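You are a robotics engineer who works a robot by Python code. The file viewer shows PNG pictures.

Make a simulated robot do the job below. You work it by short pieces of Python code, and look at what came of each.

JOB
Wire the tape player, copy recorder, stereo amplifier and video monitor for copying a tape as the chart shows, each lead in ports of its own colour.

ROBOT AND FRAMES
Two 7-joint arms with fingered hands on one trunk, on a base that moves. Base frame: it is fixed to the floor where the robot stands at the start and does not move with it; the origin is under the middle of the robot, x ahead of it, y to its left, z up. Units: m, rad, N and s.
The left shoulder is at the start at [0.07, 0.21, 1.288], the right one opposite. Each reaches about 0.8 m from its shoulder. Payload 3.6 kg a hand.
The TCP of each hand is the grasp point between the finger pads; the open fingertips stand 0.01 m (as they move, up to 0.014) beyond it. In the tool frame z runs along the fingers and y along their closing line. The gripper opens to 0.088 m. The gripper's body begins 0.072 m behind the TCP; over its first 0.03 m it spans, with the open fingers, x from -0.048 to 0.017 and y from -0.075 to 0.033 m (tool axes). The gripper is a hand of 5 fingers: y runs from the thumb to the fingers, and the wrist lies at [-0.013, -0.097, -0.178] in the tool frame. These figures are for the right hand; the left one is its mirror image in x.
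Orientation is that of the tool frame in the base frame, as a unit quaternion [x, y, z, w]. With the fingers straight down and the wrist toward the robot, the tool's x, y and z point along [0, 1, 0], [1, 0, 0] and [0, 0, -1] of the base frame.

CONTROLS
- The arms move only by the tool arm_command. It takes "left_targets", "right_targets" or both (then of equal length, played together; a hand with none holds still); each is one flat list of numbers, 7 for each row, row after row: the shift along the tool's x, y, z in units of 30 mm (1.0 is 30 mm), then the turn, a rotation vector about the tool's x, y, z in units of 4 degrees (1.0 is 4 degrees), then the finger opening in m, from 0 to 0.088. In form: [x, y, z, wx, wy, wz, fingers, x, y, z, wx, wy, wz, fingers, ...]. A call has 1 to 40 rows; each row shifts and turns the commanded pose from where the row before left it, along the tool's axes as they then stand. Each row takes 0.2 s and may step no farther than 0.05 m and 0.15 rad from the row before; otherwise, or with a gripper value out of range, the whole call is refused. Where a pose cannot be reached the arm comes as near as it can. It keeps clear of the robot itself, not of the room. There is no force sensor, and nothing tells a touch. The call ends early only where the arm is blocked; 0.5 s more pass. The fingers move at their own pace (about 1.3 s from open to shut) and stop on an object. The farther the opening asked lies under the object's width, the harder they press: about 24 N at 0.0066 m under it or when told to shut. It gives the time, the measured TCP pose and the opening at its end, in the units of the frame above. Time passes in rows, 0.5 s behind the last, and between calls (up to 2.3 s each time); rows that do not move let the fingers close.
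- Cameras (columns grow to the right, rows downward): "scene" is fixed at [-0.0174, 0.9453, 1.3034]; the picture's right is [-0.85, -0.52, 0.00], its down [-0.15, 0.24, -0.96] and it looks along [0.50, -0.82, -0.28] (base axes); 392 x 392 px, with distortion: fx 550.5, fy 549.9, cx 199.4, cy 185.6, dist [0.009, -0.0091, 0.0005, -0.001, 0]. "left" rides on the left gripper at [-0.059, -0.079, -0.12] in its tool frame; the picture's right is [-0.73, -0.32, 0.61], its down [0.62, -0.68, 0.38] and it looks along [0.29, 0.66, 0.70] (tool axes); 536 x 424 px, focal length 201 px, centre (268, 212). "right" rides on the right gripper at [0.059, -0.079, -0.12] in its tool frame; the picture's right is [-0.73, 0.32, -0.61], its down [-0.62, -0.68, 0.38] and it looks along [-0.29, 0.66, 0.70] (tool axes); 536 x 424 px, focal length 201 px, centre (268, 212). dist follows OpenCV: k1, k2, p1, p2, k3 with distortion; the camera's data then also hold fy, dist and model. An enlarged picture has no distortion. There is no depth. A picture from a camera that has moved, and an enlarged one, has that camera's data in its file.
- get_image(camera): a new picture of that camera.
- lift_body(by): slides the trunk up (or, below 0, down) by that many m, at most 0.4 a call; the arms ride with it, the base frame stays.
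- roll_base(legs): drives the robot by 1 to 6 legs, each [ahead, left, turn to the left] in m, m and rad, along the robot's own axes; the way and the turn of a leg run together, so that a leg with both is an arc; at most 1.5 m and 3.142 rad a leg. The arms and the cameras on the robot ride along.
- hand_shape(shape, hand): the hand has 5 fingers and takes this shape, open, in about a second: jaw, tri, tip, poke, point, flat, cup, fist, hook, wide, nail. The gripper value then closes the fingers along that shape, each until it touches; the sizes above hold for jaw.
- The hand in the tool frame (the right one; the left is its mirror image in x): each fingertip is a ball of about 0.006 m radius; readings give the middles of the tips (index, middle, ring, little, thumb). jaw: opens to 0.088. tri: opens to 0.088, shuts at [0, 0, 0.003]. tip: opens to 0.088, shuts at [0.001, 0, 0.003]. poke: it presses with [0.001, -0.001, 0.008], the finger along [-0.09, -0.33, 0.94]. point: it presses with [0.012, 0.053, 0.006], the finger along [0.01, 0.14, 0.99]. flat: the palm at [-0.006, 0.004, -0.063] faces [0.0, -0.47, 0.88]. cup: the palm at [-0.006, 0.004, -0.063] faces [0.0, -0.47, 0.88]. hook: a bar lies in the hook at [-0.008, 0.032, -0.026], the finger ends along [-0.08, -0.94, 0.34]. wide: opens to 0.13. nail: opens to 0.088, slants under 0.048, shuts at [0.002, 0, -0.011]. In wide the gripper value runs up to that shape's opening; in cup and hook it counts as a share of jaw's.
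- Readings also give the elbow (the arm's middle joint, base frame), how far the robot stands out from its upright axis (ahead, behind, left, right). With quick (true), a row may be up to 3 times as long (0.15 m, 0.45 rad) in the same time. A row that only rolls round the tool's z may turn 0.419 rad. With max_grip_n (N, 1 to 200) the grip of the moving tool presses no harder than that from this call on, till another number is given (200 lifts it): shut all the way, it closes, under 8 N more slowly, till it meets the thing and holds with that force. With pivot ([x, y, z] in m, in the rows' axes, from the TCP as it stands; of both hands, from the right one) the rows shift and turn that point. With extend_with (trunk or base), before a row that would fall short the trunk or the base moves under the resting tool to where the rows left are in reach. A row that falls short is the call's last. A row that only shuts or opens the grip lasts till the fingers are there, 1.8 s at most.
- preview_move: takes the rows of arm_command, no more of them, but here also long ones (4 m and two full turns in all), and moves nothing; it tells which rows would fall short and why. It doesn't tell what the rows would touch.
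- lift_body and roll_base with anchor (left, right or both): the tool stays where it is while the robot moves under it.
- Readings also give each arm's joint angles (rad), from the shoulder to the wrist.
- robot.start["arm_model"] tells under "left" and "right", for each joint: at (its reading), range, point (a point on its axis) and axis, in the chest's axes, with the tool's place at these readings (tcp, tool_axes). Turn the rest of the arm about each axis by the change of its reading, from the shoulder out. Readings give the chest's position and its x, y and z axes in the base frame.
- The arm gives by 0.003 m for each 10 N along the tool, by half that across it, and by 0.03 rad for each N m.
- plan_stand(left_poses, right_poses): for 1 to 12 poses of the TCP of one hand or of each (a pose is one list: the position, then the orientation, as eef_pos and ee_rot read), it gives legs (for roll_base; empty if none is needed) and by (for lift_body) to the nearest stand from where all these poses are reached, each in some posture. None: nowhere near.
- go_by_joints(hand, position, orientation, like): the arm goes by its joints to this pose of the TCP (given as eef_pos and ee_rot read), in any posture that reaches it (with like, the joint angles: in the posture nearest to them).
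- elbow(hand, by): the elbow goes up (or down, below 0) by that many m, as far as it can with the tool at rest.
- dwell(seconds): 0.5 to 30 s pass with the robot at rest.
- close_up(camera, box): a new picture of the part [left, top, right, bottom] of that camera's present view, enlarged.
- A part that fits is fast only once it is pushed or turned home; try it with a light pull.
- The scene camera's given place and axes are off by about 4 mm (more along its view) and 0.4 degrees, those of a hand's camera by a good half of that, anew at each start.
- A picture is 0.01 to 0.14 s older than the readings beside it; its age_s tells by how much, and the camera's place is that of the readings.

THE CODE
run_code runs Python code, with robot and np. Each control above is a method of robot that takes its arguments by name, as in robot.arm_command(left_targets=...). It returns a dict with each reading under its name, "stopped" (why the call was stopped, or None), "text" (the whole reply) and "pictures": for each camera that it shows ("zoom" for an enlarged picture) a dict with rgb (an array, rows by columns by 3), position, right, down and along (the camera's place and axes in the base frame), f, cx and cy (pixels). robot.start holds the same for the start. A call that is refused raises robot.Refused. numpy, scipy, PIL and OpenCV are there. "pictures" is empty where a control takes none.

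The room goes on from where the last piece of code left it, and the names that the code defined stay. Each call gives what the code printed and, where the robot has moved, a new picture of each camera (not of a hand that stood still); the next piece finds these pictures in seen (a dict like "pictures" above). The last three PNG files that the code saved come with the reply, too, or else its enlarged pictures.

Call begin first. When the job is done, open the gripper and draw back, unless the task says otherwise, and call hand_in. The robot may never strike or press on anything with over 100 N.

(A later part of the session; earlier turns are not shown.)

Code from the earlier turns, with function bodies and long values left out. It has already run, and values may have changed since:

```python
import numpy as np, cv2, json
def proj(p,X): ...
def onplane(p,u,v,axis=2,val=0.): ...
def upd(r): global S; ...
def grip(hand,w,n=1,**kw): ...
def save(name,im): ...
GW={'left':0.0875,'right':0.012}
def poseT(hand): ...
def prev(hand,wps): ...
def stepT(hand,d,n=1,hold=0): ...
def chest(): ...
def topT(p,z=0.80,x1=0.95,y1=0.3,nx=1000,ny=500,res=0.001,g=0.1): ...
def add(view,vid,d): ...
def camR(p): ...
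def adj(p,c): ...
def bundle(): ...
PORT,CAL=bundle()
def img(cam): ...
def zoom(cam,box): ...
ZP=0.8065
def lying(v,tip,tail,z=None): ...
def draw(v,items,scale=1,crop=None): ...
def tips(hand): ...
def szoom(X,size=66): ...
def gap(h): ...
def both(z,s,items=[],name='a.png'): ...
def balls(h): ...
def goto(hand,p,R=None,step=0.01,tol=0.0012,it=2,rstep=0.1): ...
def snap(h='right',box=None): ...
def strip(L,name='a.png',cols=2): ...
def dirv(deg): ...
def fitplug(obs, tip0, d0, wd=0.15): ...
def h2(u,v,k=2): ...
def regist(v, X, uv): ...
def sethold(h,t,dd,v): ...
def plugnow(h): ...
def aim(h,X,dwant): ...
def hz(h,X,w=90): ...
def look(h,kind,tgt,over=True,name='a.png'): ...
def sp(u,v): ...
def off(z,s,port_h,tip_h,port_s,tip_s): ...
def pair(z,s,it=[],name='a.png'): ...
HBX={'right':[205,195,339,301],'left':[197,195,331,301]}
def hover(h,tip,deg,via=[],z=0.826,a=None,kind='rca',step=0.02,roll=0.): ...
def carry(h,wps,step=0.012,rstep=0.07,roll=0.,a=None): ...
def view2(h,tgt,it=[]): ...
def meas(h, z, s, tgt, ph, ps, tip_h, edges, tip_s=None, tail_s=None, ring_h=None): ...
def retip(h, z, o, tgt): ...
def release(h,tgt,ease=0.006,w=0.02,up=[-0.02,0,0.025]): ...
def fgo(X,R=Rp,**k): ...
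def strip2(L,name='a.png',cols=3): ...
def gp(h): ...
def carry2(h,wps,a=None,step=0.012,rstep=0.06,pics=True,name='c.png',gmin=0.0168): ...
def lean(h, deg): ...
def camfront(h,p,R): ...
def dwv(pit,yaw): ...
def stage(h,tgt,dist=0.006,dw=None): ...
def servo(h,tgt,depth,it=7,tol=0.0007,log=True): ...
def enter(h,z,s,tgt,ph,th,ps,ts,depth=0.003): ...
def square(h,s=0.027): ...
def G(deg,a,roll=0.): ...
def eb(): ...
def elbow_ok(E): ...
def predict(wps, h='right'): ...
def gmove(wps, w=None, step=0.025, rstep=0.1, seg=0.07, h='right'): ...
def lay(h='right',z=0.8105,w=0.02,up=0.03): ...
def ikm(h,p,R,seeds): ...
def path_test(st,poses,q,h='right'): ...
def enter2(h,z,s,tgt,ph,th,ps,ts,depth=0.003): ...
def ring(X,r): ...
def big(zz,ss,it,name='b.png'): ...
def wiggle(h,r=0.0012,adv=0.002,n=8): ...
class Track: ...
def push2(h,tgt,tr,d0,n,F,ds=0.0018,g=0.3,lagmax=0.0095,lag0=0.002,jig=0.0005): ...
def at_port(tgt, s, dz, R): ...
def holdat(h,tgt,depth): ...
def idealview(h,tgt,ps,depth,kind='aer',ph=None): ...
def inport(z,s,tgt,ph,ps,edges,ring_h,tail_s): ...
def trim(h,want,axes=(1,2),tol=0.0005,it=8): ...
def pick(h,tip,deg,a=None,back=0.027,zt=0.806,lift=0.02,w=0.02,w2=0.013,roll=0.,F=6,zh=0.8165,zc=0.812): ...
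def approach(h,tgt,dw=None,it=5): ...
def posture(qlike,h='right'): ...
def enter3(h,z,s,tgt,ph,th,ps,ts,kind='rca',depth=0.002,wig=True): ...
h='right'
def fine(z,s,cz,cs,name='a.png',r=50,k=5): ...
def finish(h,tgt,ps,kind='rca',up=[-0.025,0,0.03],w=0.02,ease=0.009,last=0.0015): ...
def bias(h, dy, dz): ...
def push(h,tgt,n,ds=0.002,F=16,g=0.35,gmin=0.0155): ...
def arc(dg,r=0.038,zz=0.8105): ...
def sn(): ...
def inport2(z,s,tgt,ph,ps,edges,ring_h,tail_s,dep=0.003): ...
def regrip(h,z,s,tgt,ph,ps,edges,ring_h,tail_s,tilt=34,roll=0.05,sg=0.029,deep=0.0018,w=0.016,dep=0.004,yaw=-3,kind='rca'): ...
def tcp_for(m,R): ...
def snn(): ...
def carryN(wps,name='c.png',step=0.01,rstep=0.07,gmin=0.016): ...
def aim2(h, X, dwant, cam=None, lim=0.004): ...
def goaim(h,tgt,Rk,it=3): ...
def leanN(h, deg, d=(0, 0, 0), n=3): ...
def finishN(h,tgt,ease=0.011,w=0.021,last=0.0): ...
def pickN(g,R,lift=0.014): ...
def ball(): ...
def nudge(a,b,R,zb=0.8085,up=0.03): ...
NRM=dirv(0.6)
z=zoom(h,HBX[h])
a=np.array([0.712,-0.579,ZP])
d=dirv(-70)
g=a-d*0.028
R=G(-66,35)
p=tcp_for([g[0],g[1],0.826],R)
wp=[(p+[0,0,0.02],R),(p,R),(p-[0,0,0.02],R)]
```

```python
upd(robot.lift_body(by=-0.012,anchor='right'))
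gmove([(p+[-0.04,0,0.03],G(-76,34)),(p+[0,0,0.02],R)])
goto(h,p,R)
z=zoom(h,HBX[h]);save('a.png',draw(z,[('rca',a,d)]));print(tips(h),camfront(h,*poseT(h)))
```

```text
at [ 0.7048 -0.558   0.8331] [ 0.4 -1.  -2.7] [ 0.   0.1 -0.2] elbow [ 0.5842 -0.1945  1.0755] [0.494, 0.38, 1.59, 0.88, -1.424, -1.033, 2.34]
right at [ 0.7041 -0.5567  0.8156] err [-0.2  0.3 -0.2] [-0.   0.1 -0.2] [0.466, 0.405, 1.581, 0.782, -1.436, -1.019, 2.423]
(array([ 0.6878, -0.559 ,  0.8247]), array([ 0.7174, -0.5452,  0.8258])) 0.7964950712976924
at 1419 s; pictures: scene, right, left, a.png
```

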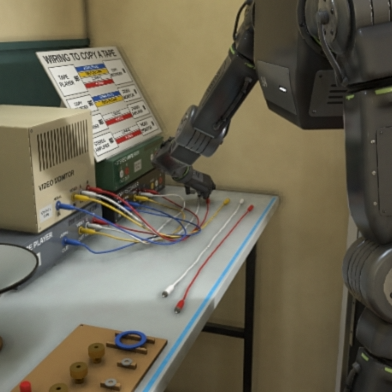

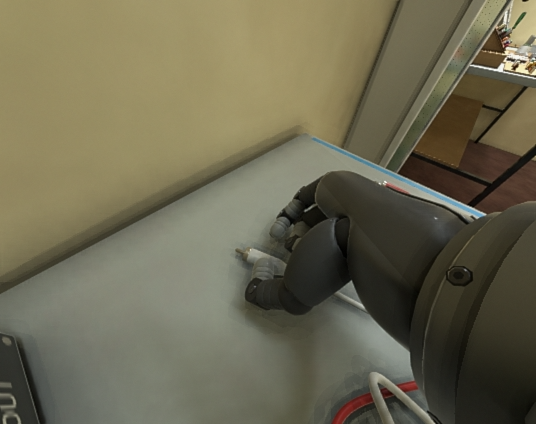

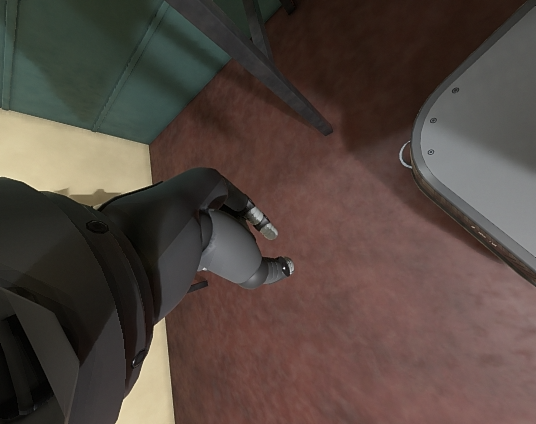

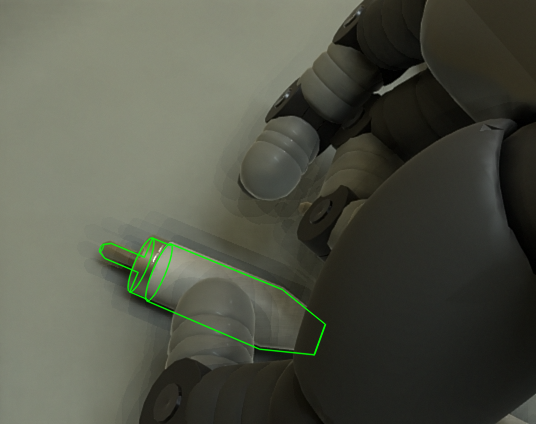

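```python
a=onplane(z,98,246,2,ZP);print(a);g=a-d*0.028
pickN(g,R)
```

```text
[ 0.7122 -0.5797  0.8065]
right at [ 0.703  -0.5568  0.8065] err [-1.5  0.9  3.2] [0.2 0.9 0.2] [0.449, 0.457, 1.564, 0.658, -1.454, -1.019, 2.492]
[[ 0.6858 -0.5582  0.8151]
 [ 0.7153 -0.5442  0.8155]]
gap 10.2 open 0.1 idx [  4.    2.1 -11.7] th [  3.4  -8.  -13.3]
gap 6.9 open 0.0 idx [  3.3   0.3 -11.6] th [  2.   -6.4 -12.3]
gap 7.7 open 0.0 idx [  3.1   1.1 -11.2] th [  2.   -6.4 -12.3]
at 1427 s; pictures: scene, right, a.png
```

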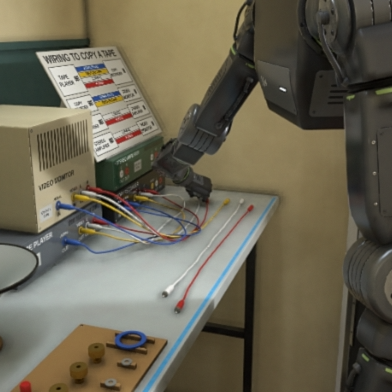

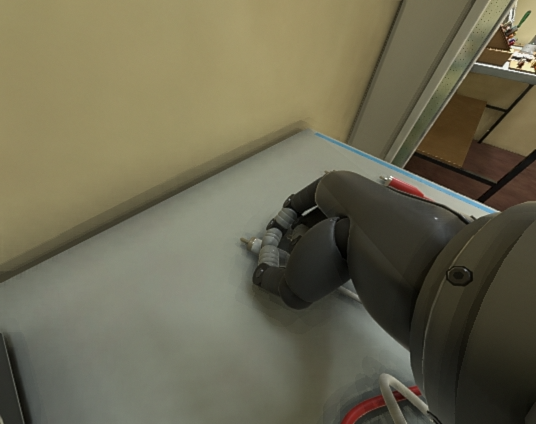

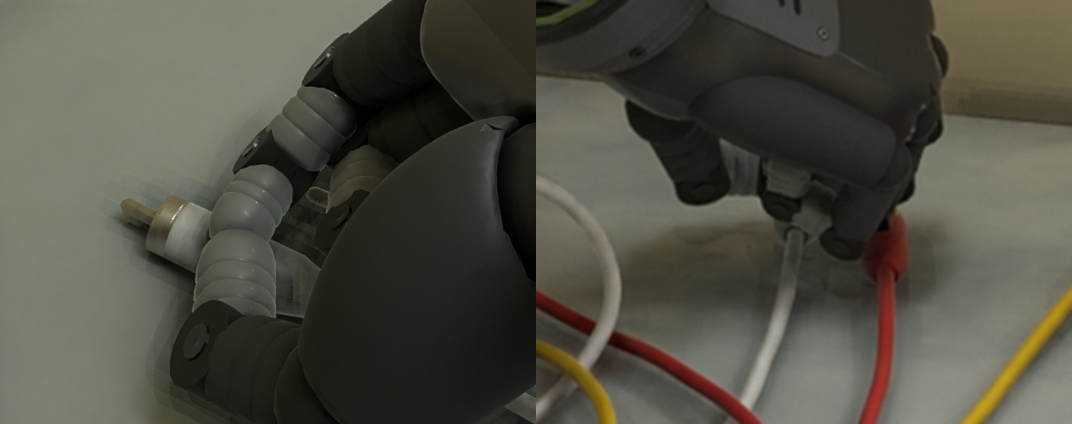

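```python
stepT(h,[0,0,0.03],n=3,hold=1)
gmove([((0.66,-0.55,0.88),G(-40,18))])
upd(robot.hand_shape(shape='poke',hand='right'));GW[h]=0.0
gmove([((0.62,-0.56,0.875),G(-15,10))])
v=img(h);save('b.png',topT(v,z=ZP,x1=0.76,y1=-0.42,nx=1000,ny=1000,res=0.00025,g=0.02))
```

```text
at [ 0.6618 -0.5487  0.8786] [ 1.8  1.3 -1.4] [0.2 0.2 0.1] elbow [ 0.5704 -0.1578  1.0618] [0.503, 0.237, 1.695, 1.442, -0.969, -1.04, 1.213]
at [ 0.6186 -0.5615  0.8733] [-1.4 -1.5 -1.7] [-0.1 -0.1  0.2] elbow [ 0.5184 -0.1758  1.035 ] [0.288, 0.209, 1.716, 1.55, -0.522, -1.072, 0.616]
at 1435 s; pictures: scene, right, b.png
```

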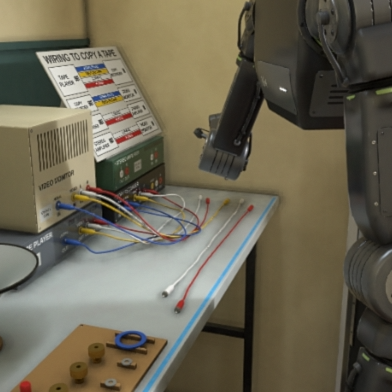

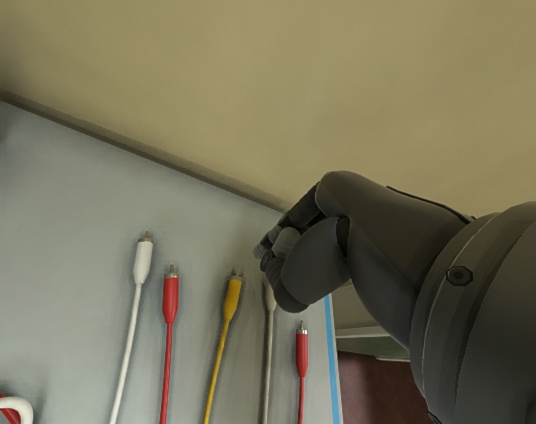

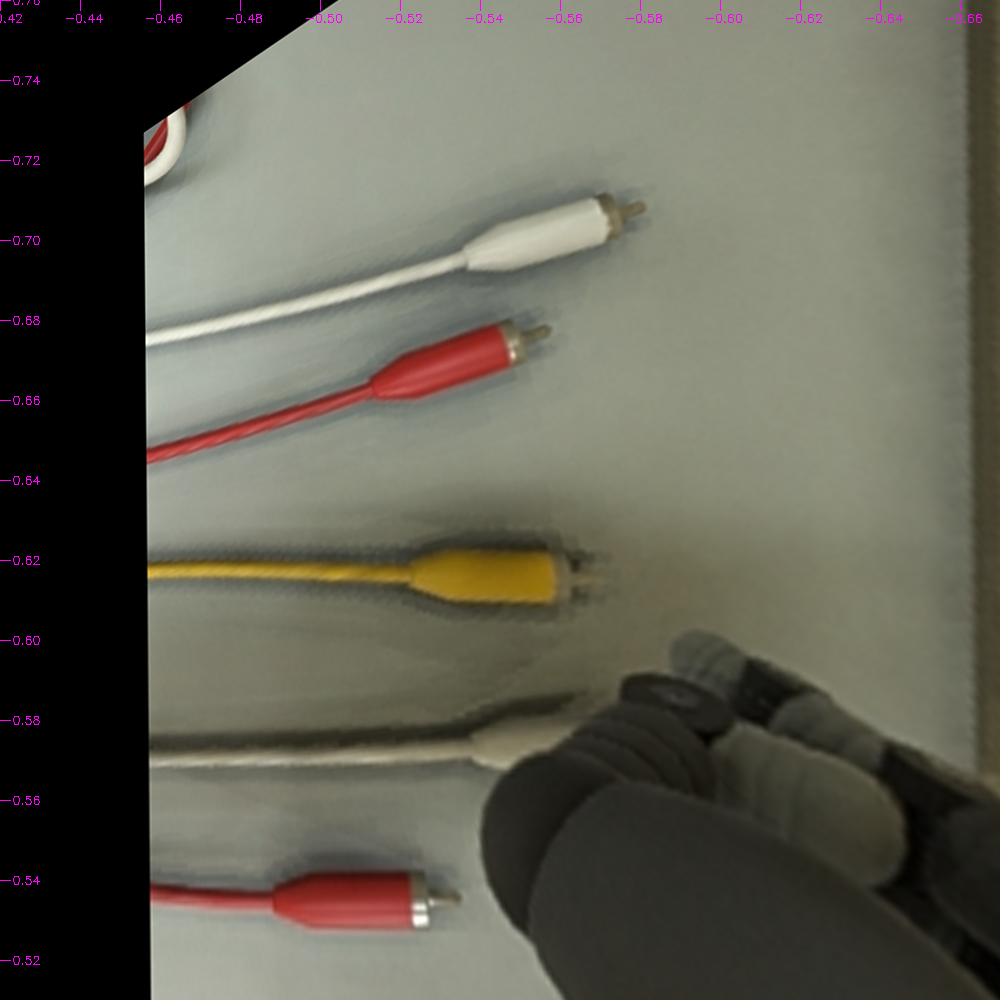

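```python
R=G(-15,8)
nudge((0.684,-0.533),(0.655,-0.537),R)
gmove([((0.62,-0.56,0.875),G(-15,10))])
v=img(h);save('b.png',topT(v,z=ZP,x1=0.76,y1=-0.42,nx=1000,ny=1000,res=0.00025,g=0.02))
upd(robot.hand_shape(shape='nail',hand='right'));GW[h]=0.021;grip(h,0.021)
a=np.array([0.7085,-0.580,ZP]);d=dirv(-73);g=a-d*0.028
R=G(-68,33);p=tcp_for([g[0],g[1],0.826],R)
gmove([((0.66,-0.55,0.87),G(-45,22)),(p+[0,0,0.02],R)])
goto(h,p,R)
z=zoom(h,HBX[h]);save('a.png',draw(z,[('rca',a,d)]));print(tips(h),camfront(h,*poseT(h)))
```

```text
right at [ 0.6812 -0.5329  0.8322] err [-0.6 -0.2 -1. ] [0.3 0.  0. ] [0.382, 0.229, 1.63, 1.323, -0.747, -0.967, 0.833]
right at [ 0.6828 -0.5314  0.8122] err [1.  1.3 1. ] [-0.1 -0.1 -0.1] [0.365, 0.234, 1.637, 1.244, -0.77, -0.902, 0.894]
ball [ 0.685  -0.5317  0.8095]
ball [ 0.6545 -0.5385  0.8094]
at [ 0.6207 -0.5598  0.8756] [0.7 0.2 0.6] [ 0.1  0.6 -0. ] elbow [ 0.5197 -0.1741  1.0355] [0.293, 0.213, 1.705, 1.548, -0.539, -1.08, 0.625]
at [ 0.701  -0.5564  0.8352] [-0.9  0.8 -0.5] [ 0.2  0.2 -0.2] elbow [ 0.5906 -0.1976  1.0844] [0.536, 0.398, 1.644, 0.88, -1.468, -1.052, 2.307]
right at [ 0.7015 -0.5574  0.8148] err [-0.4 -0.1 -0.9] [-0.3  0.  -0. ] [0.499, 0.438, 1.63, 0.744, -1.485, -1.038, 2.423]
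(array([ 0.6843, -0.5598,  0.8251]), array([ 0.7171, -0.546 ,  0.8241])) 0.797385633958491
at 1453 s; pictures: scene, right, b.png, a.png
```

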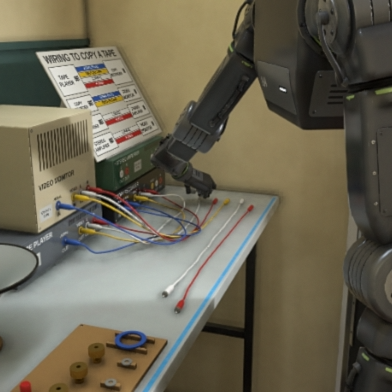

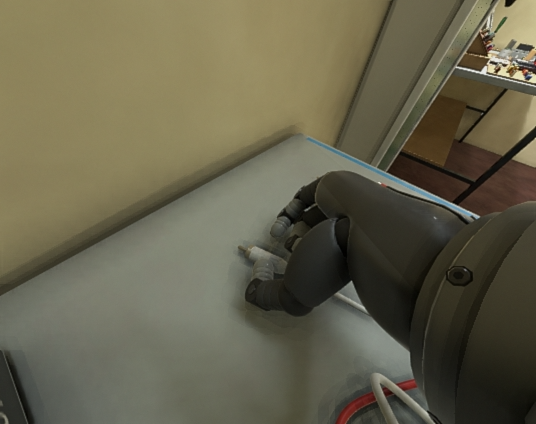

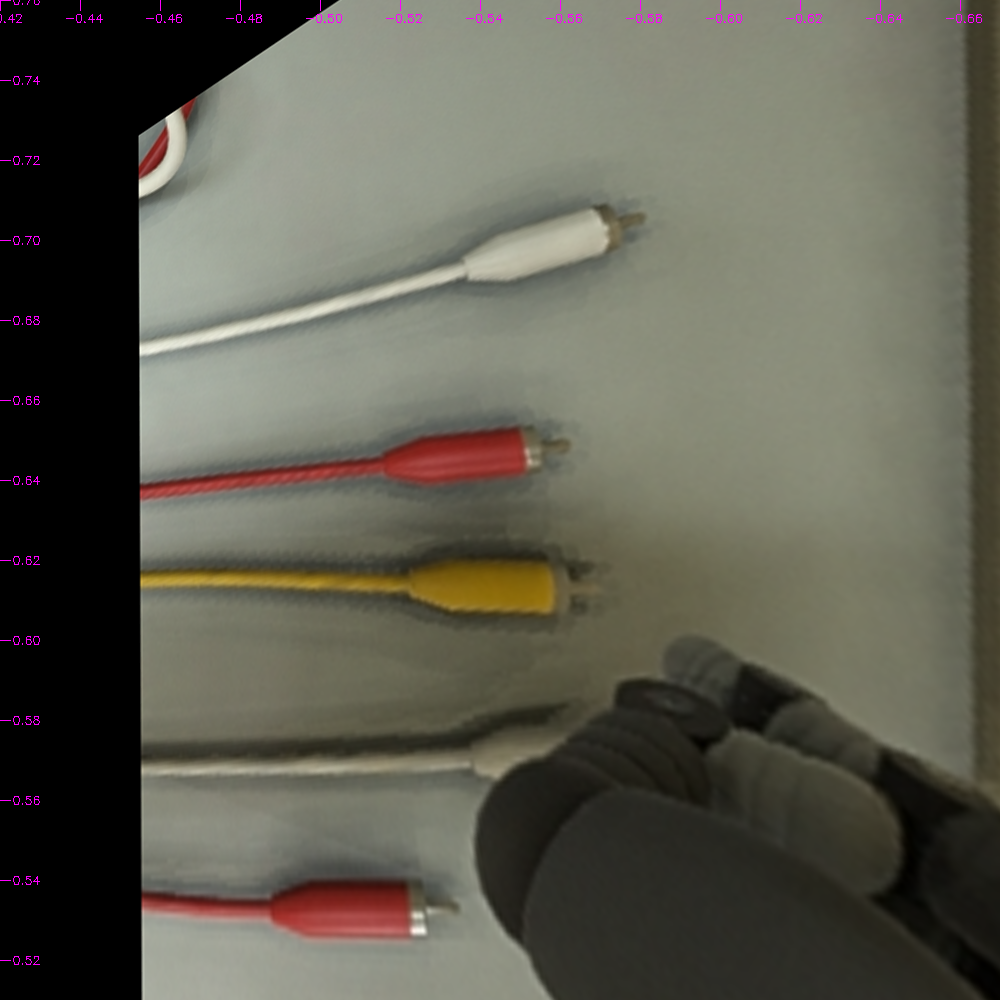

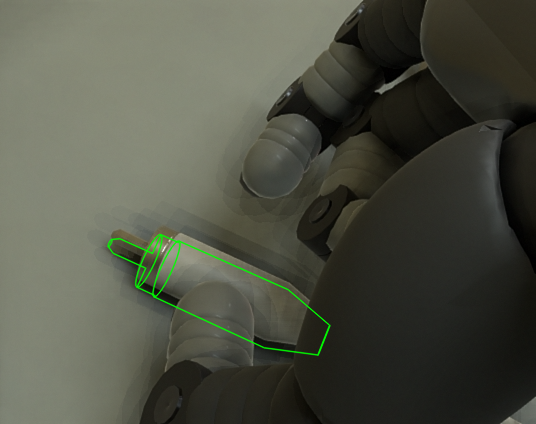

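```python
def pickN(g,R,lift=0.014):
    goto(h,tcp_for([g[0],g[1],0.8135],R),R,step=0.005)
    stepT(h,[0,0,-0.008],n=2,hold=1);T=np.array(tips(h));print(np.round(T,4))
    if T[:,2].max()>0.8098:
        print('TOO HIGH');z=zoom(h,HBX[h]);s=szoom(poseT(h)[0]);pair(z,s);return False
    GW[h]=0;grip(h,0.0,max_grip_n=6);upd(robot.dwell(seconds=0.5));print(gap(h))
    stepT(h,[0,0,lift],n=3,hold=1);print(gap(h))
    grip(h,0.0,max_grip_n=11);print(gap(h))
    z=zoom(h,HBX[h]);s=szoom(poseT(h)[0]);pair(z,s);return True
a=onplane(z,111,236,2,ZP);print(a);g=a-d*0.028
pickN(g,R)
```

```text
[ 0.7072 -0.5809  0.8065]
right at [ 0.7003 -0.5586  0.8024] err [-0.3 -0.5 -0.8] [-0.2  0.1  0. ] [0.473, 0.483, 1.62, 0.627, -1.496, -1.031, 2.505]
[[ 0.6838 -0.5609  0.8062]
 [ 0.7144 -0.5482  0.8064]]
gap 19.9 open 6.3 idx [  4.1   6.4 -10.8] th [  3.6 -13.4 -12.2]
gap 18.8 open 4.8 idx [ 2.8  5.6 -9.9] th [  2.2 -13.1 -11.4]
gap 18.9 open 3.9 idx [ 4.3  5.  -9.5] th [  2.1 -13.7 -11.2]
at 1459 s; pictures: scene, right, a.png
```

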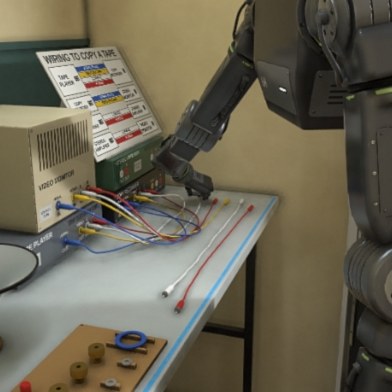

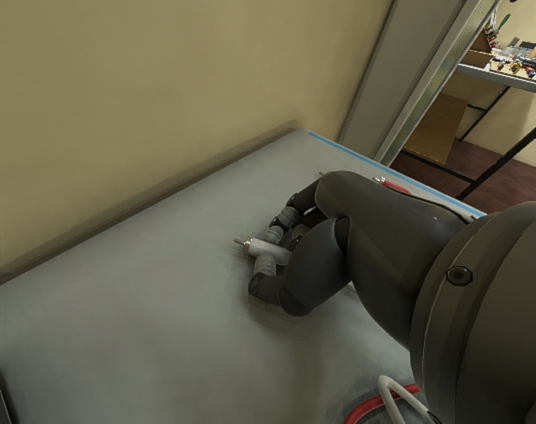

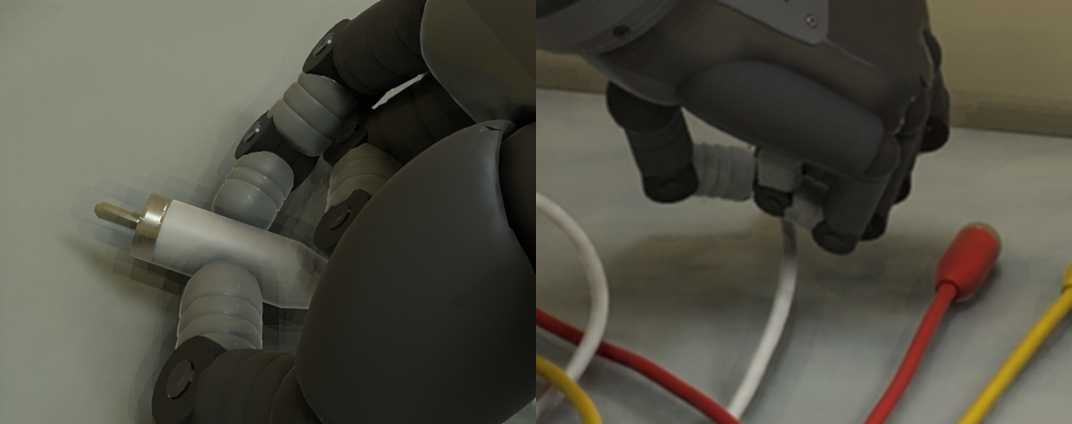

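```python
tgt=np.array(PORT['amp_Lout'])+[0,-0.0012,0]
W=[((0.705,-0.545,0.86),-60,33,0),((0.73,-0.49,0.90),-35,33,0),((0.745,-0.41,0.925),-14,34,0.05),((0.755,-0.345,0.935),-3,35,0.1),((0.784,-0.3204,0.929),0,35,0.15)]
predict([(tcp_for(m,G(a_,b_,c_)),G(a_,b_,c_)) for m,a_,b_,c_ in W]);print(chest()[0]);
prev(h,[(tcp_for(m,G(a_,b_,c_)),G(a_,b_,c_)) for m,a_,b_,c_ in W]);
```

```text
pred [ 0.707 -0.549  0.85 ] q [ 0.55  0.3   1.63  1.07 -1.39 -0.97  2.1 ] err 0.000 elbow [ 0.59 -0.17  1.07] 
  pred [ 0.734 -0.492  0.89 ] q [ 0.56  0.03  1.6   1.54 -0.99 -0.82  1.41] err 0.000 elbow [ 0.57 -0.09  1.06] 
  pred [ 0.749 -0.411  0.915] q [ 0.46 -0.18  1.47  1.86 -0.54 -0.91  0.97] err 0.000 elbow [ 0.52 -0.05  1.04] 
  pred [ 0.76  -0.344  0.925] q [ 0.41 -0.31  1.38  2.   -0.39 -0.98  0.83] err 0.000 elbow [ 0.49 -0.02  1.04] 
  pred [ 0.789 -0.319  0.919] q [ 0.45 -0.3   1.35  1.94 -0.4  -0.99  0.83] err 0.000 elbow [ 0.5  -0.01  1.05] 
[0.2378 0.0824 1.3175]
every row is in reach
right fingertips at the last pose, as now bent (base frame): [[0.838, -0.145, 0.928], [0.807, -0.148, 0.953], [0.792, -0.149, 0.95], [0.781, -0.15, 0.949], [0.831, -0.127, 0.93]]
at 1459 s; pictures: scene
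```

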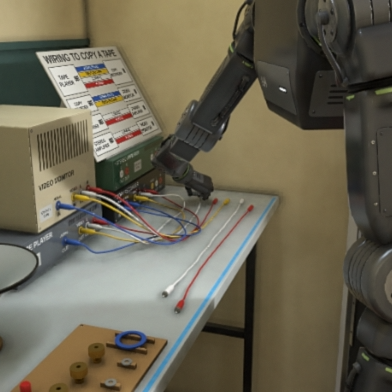

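```python
ok=carryN(W[:4])
save('b.png',cv2.resize(zoom('scene',[70,150,240,260])['rgb'],None,fx=2,fy=2,interpolation=cv2.INTER_CUBIC))
```

```text
[ 0.7087 -0.5439  0.8601] -60 gap 19.2 open 3.9 idx [ 4.3  5.  -9.5] th [  1.  -13.9 -10.1] [0.559, 0.286, 1.658, 1.101, -1.398, -0.948, 2.077]
[ 0.7357 -0.4863  0.8993] -35 gap 19.2 open 3.9 idx [ 4.3  5.  -9.5] th [  1.  -13.9 -10.1] [0.564, 0.033, 1.6, 1.546, -0.988, -0.815, 1.403]
[ 0.7449 -0.4073  0.9248] -14 gap 19.2 open 3.8 idx [ 2.5  6.4 -9.3] th [  2.1 -12.6 -12. ] [0.382, -0.169, 1.417, 1.871, -0.51, -0.948, 1.023]
[ 0.7535 -0.3425  0.9354] -3 gap 18.4 open 3.8 idx [  2.8   5.4 -10.2] th [  1.1 -12.8 -12. ] [0.148, -0.225, 1.145, 2.009, -0.361, -1.089, 1.119]
at 1468 s; pictures: scene, right, c.png, b.png
```

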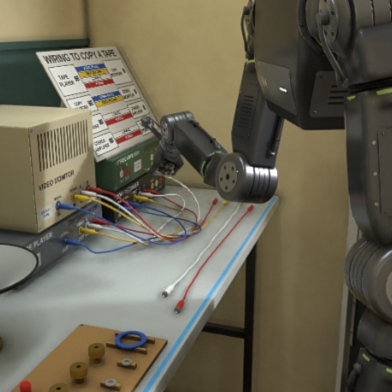

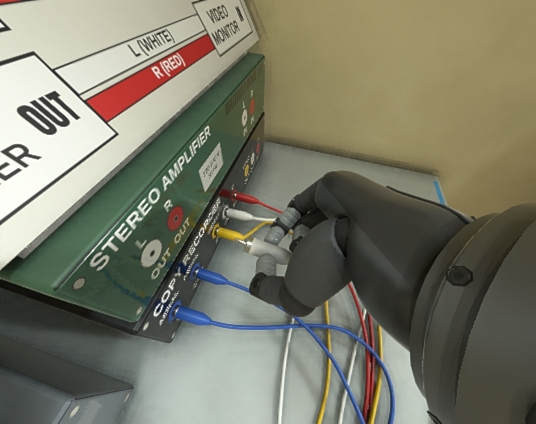

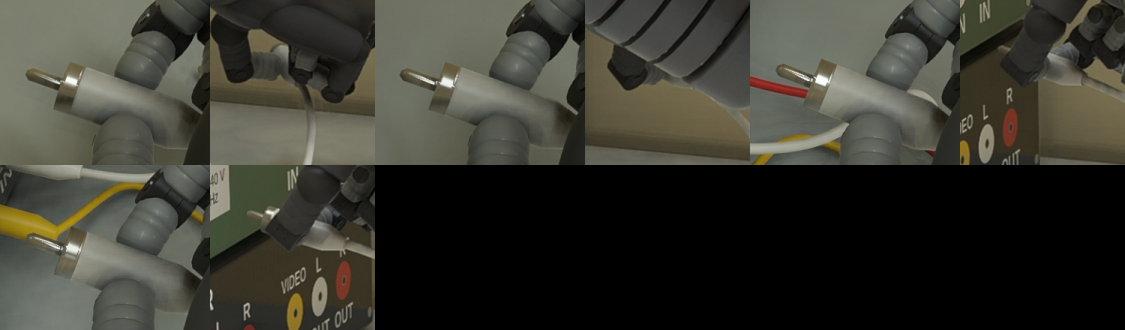

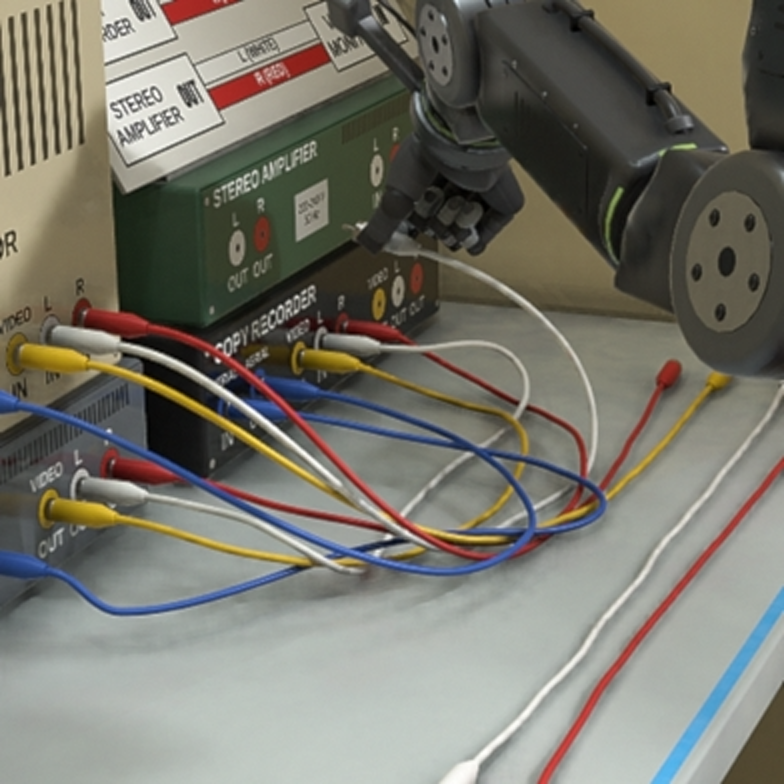

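```python
ok=carryN(W[4:])
z=hz(h,np.mean(tips(h),0)+[0.028,0,0]);s=szoom(tgt+[-0.02,0,0]);pair(z,s,[('pt',tgt)]);print(camfront(h,*poseT(h)))
```

```text
[ 0.784  -0.3165  0.931 ] 0 gap 18.4 open 3.8 idx [  2.8   5.4 -10.2] th [  1.1 -12.8 -12. ] [0.068, -0.14, 0.976, 1.95, -0.332, -1.145, 1.272]
0.7834160408423759
at 1469 s; pictures: scene, right, c.png, a.png
```

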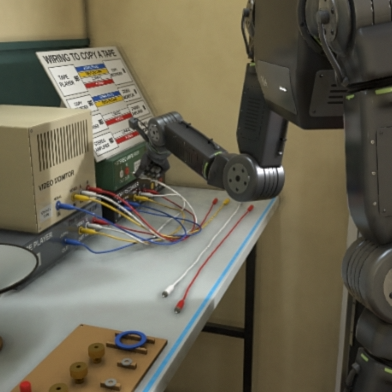

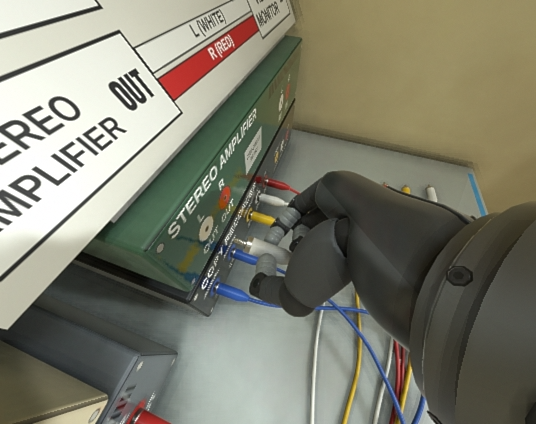

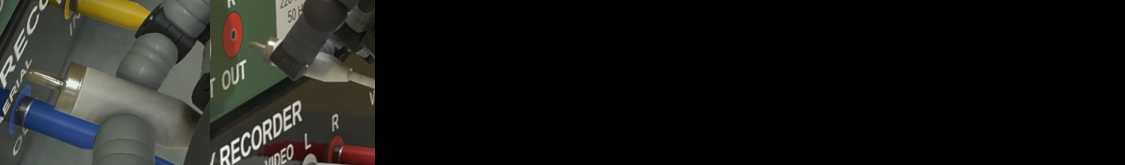

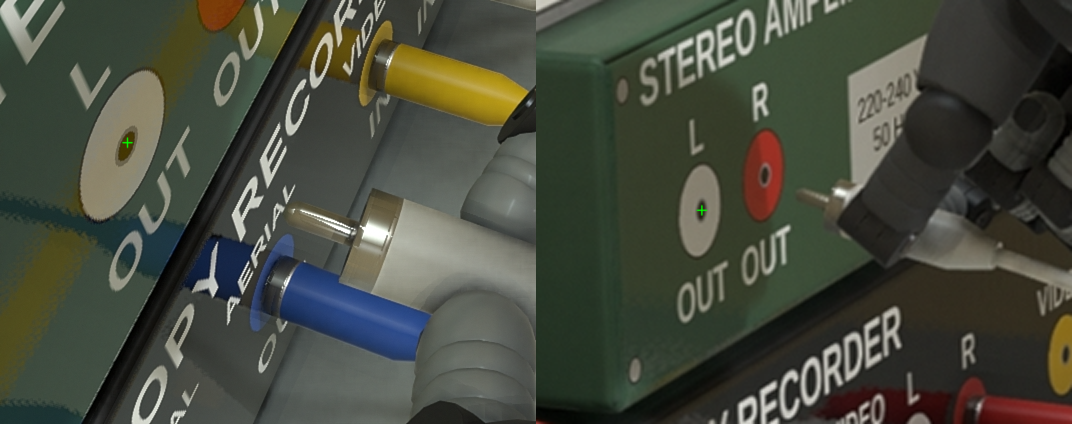

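```python
zz,ss,t,dd=meas(h,z,s,tgt,(127,146),(702,210),(285,211),[(404,199),(460,219),(371,293),(425,313)],tip_s=(797,194),tail_s=(1000,257),ring_h=(388,246))
pair(zz,ss,[('rca',t,dd)])
pk,Rk,k=aim2(h,tgt,NRM,cam=0.852,lim=0.006);print(pk,k,np.degrees(np.arcsin(Rk[0,2])),Rk, camfront(h,pk,Rk), pk+Rk@np.array([0.059,-0.079,-0.12]))
```

```text
tip [ 0.8084 -0.3159  0.9356] yaw 5.6 pitch 13.7 maxres 0.8
offset [25.6 -4.5 -6.9] axis-mid [ 0.5 -1.8 -1.3]
[ 0.8113 -0.3213  0.9181] 1 23.242082711190253 [[ 0.9115 -0.1159  0.3946]
 [-0.1584 -0.9844  0.0768]
 [ 0.3796 -0.1325 -0.9156]] 0.8445317044976659 [ 0.8269 -0.2621  1.0609]
at 1469 s; pictures: a.png
```

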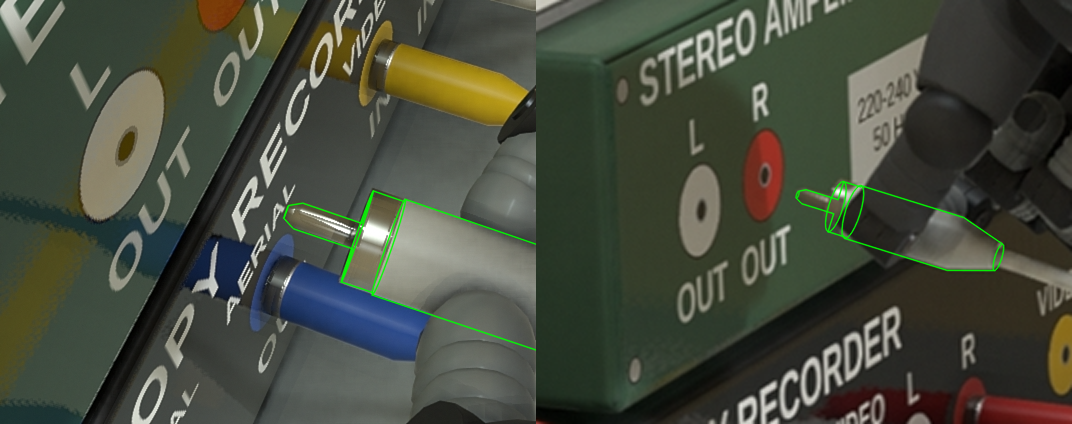

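```python
z,s=goaim(h,tgt,Rk)
```

```text
cam at touch 0.8445319786508384
 off [ 2.1 -0.2  1.2] off [ 2.  -0.1  1. ] off [ 2.1 -0.2  0.8]
pred off [ 2.1 -0.2  0.8] gap 19.0 open 3.8 idx [  2.8   5.4 -10.2] th [ -0.3 -13.3 -11.6]
at 1473 s; pictures: scene, right, a.png
```

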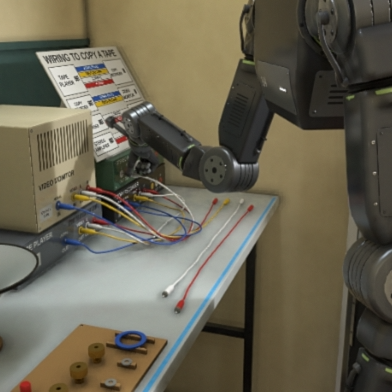

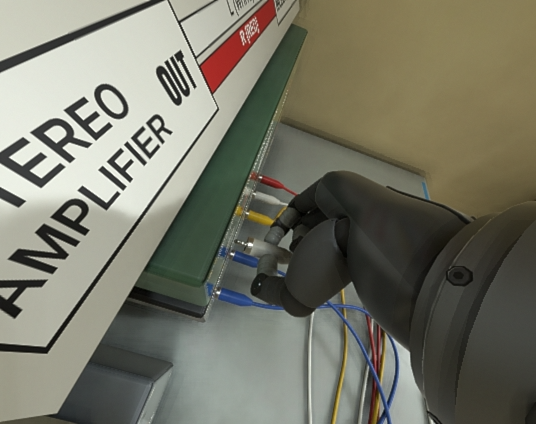

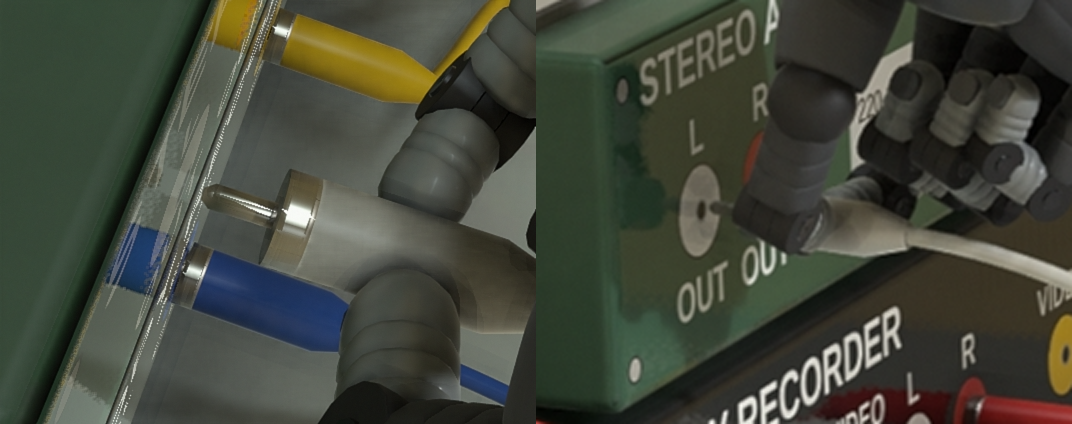

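```python
print(proj(z,tgt),proj(z,plugnow(h)[0]))
fine(z,s,(185,192),(712,208))
```

```text
[191.5576 178.1233] [207.1588 187.6814]
at 1473 s; pictures: a.png
```

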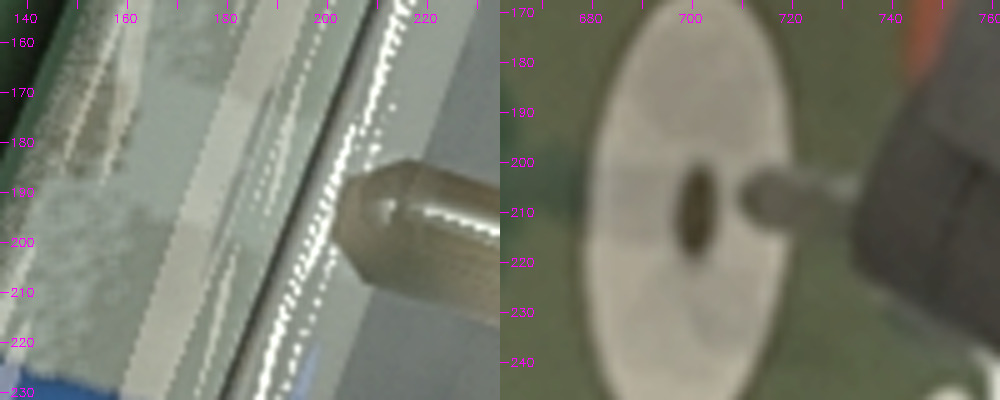

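```python
z,s=enter3(h,z,s,tgt,(183,185.5),(203,193),(701,210),(710.5,207),'rca',depth=0.003,wig=False)
```

```text
port [ 0.8342 -0.3195  0.9287] [0.0005, 0.0005] tip [ 0.8316 -0.319   0.9297] [0.0005, 0.0005] offset mm [ 2.6 -0.5 -1. ]
 off [ 5.   0.9 -2.5] off [ 1.3 -1.   0.1] off [ 2.4 -0.   1.5] off [ 1.6 -0.7  0.3] off [ 2.  -0.4 -0. ]
[-1.3  1.  -0.5]
gap 18.7 open 3.6 idx [ 4.3  5.  -9.2] th [  1.1 -13.1 -12.8] [ 0.8131 -0.3226  0.9167]
at 1477 s; pictures: scene, right, a.png
```

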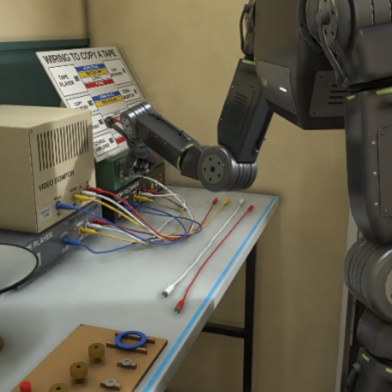

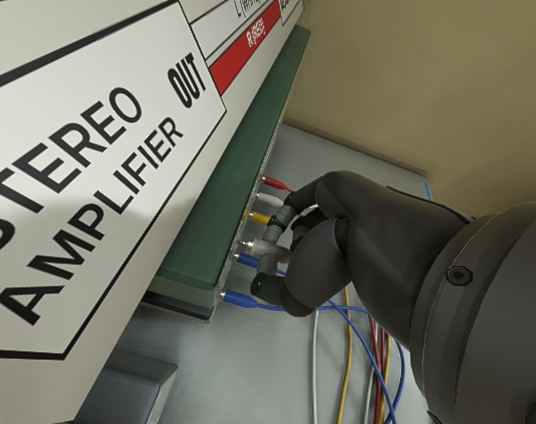

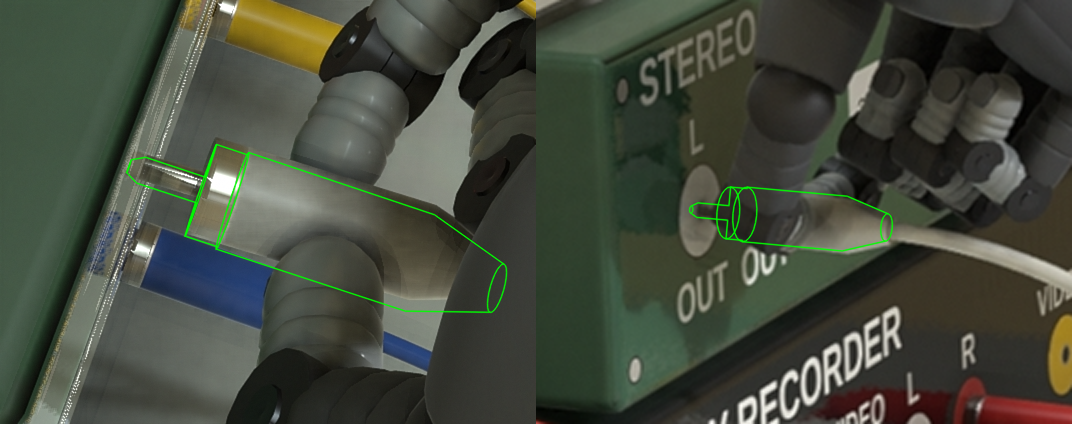

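```python
holdat(h,tgt,0.002);bias(h,0.0012,0.0003)
push(h,tgt,3,ds=0.002,F=16,g=0.6)
z,s=idealview(h,tgt,(701,210),0.009,'rca');print(camfront(h,*poseT(h)))
```

```text
F 16 gap 18.7 open 3.0 
 off [-4.1  0.7  0.3] gap 17.6 open 2.4 
 off [-4.6  1.1 -0.1] gap 17.3 open 2.4 
 off [-5.7  0.9  0.1] gap 17.3 open 2.6 
gap 17.3 open 2.6 idx [  2.7   5.3 -10.1] th [ -1.  -11.5 -12. ] [ 0.8168 -0.3223  0.9169]
0.8499667734999203
at 1479 s; pictures: scene, right, a.png
```

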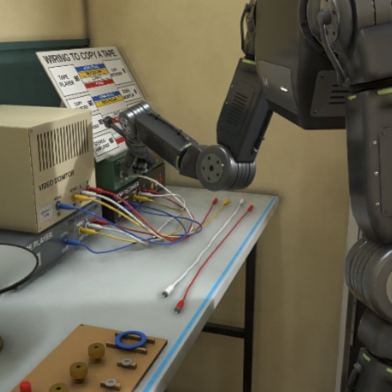

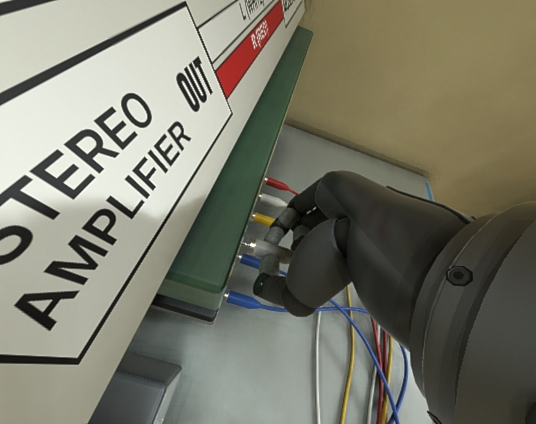

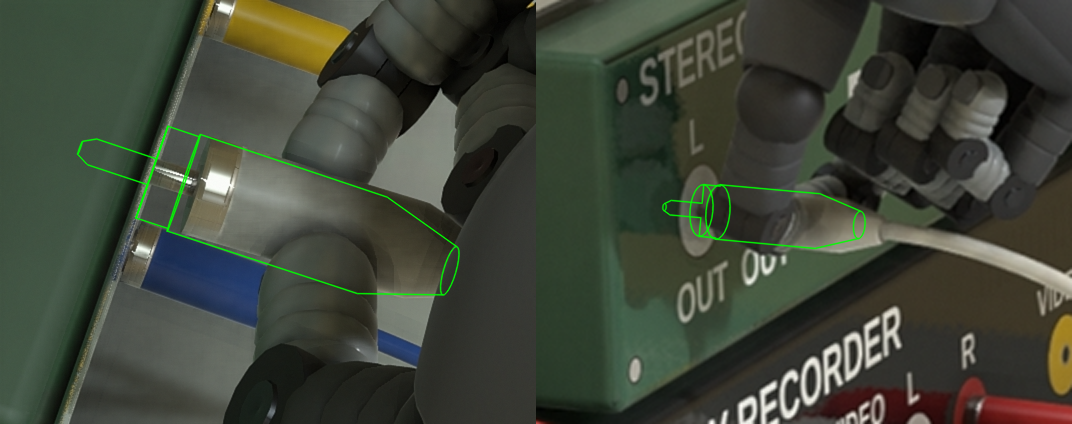

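```python
bias(h,0.0003,0.001)
stepT(h,[0.001,0.001,0.001],n=1,hold=1)
push(h,tgt,2,ds=0.002,F=18,g=0.6,gmin=0.015)
z,s=idealview(h,tgt,(701,210),0.009,'rca');print(camfront(h,*poseT(h)))
```

```text
F 18 gap 16.9 open 2.6 
 off [-7.3 -1.1 -0.8] gap 16.9 open 2.2 
 off [-11.6   0.5  -0.1] gap 17.6 open 2.2 
gap 17.6 open 2.2 idx [  2.7   5.3 -10.1] th [ -0.1 -12.  -11.7] [ 0.8227 -0.3216  0.9181]
0.8557807722180302
at 1481 s; pictures: scene, right, a.png
```

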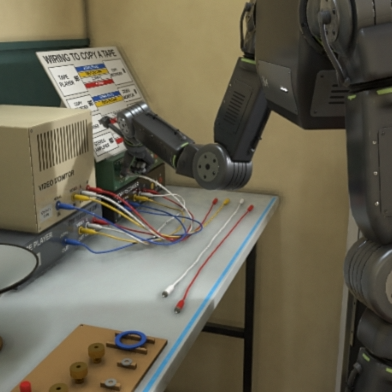

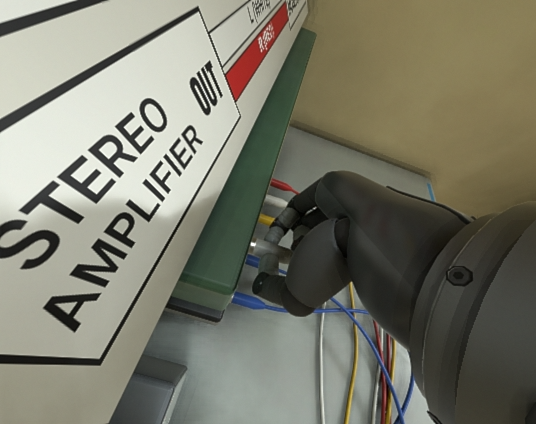

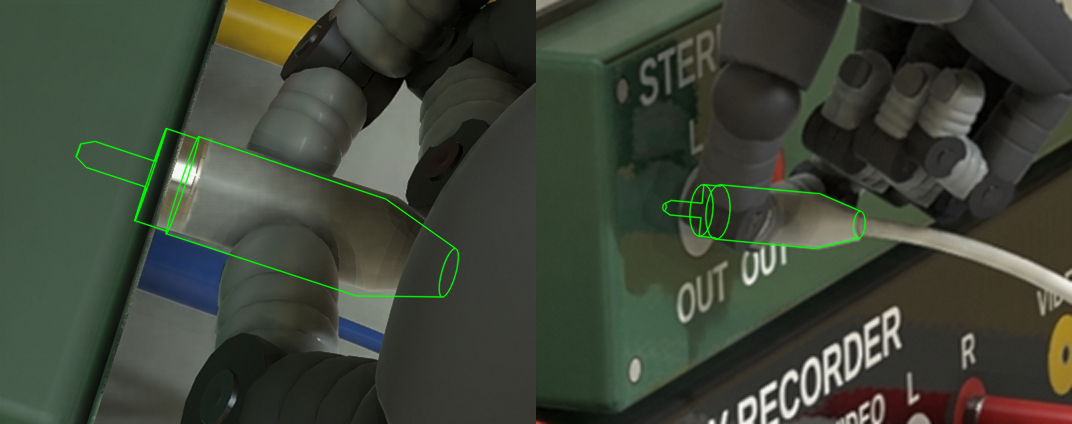

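```python
z,s=finishN(h,tgt,ease=0.010,last=0.002)
```

```text
[-12.2   0.1  -0.5] gap 17.6 open 2.2 idx [  2.7   5.3 -10.1] th [ -0.1 -12.  -11.7]
eased [-7.7 -1.4 -0.4]
at 1488 s; pictures: scene, right, b.png
```

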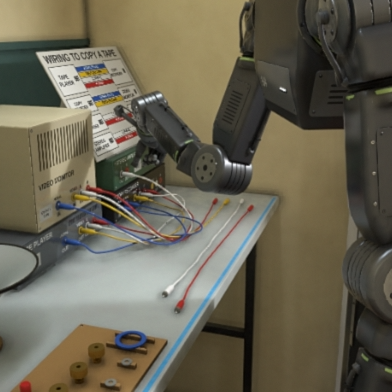

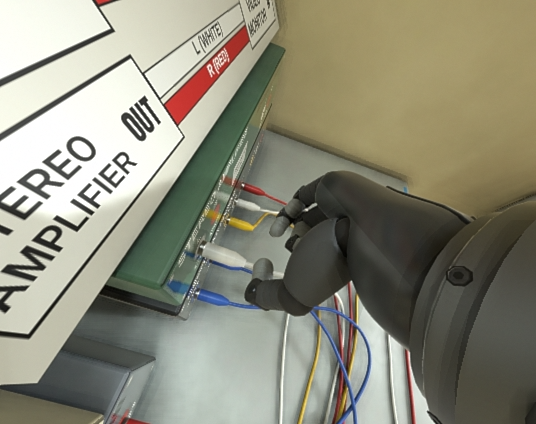

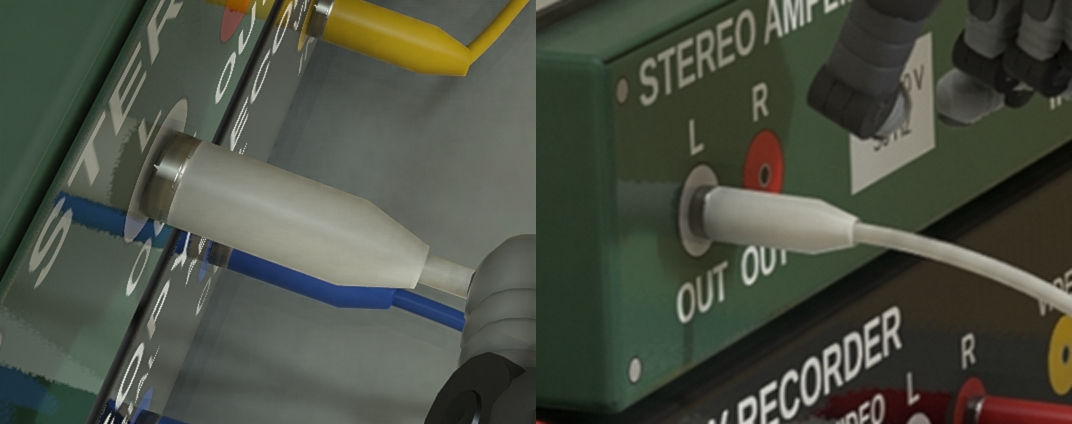

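```python
gmove([((0.74,-0.36,0.975),G(-5,24)),((0.66,-0.50,0.95),G(-15,15))])
upd(robot.hand_shape(shape='poke',hand='right'));GW[h]=0.0
gmove([((0.62,-0.56,0.875),G(-15,10))])
v=img(h);save('b.png',topT(v,z=ZP,x1=0.76,y1=-0.42,nx=1000,ny=1000,res=0.00025,g=0.02))
```

```text
at [ 0.663  -0.4969  0.951 ] [3.  3.1 1. ] [ 0.4 -0.3  0. ] elbow [ 0.5304 -0.1268  1.0347] [0.379, 0.082, 1.545, 1.888, -0.567, -1.283, 0.665]
at [ 0.6203 -0.5613  0.8768] [ 0.3 -1.3  1.8] [-0.2  0.1 -0.4] elbow [ 0.5157 -0.177   1.0342] [0.284, 0.213, 1.707, 1.55, -0.529, -1.08, 0.635]
at 1497 s; pictures: scene, right, b.png
```

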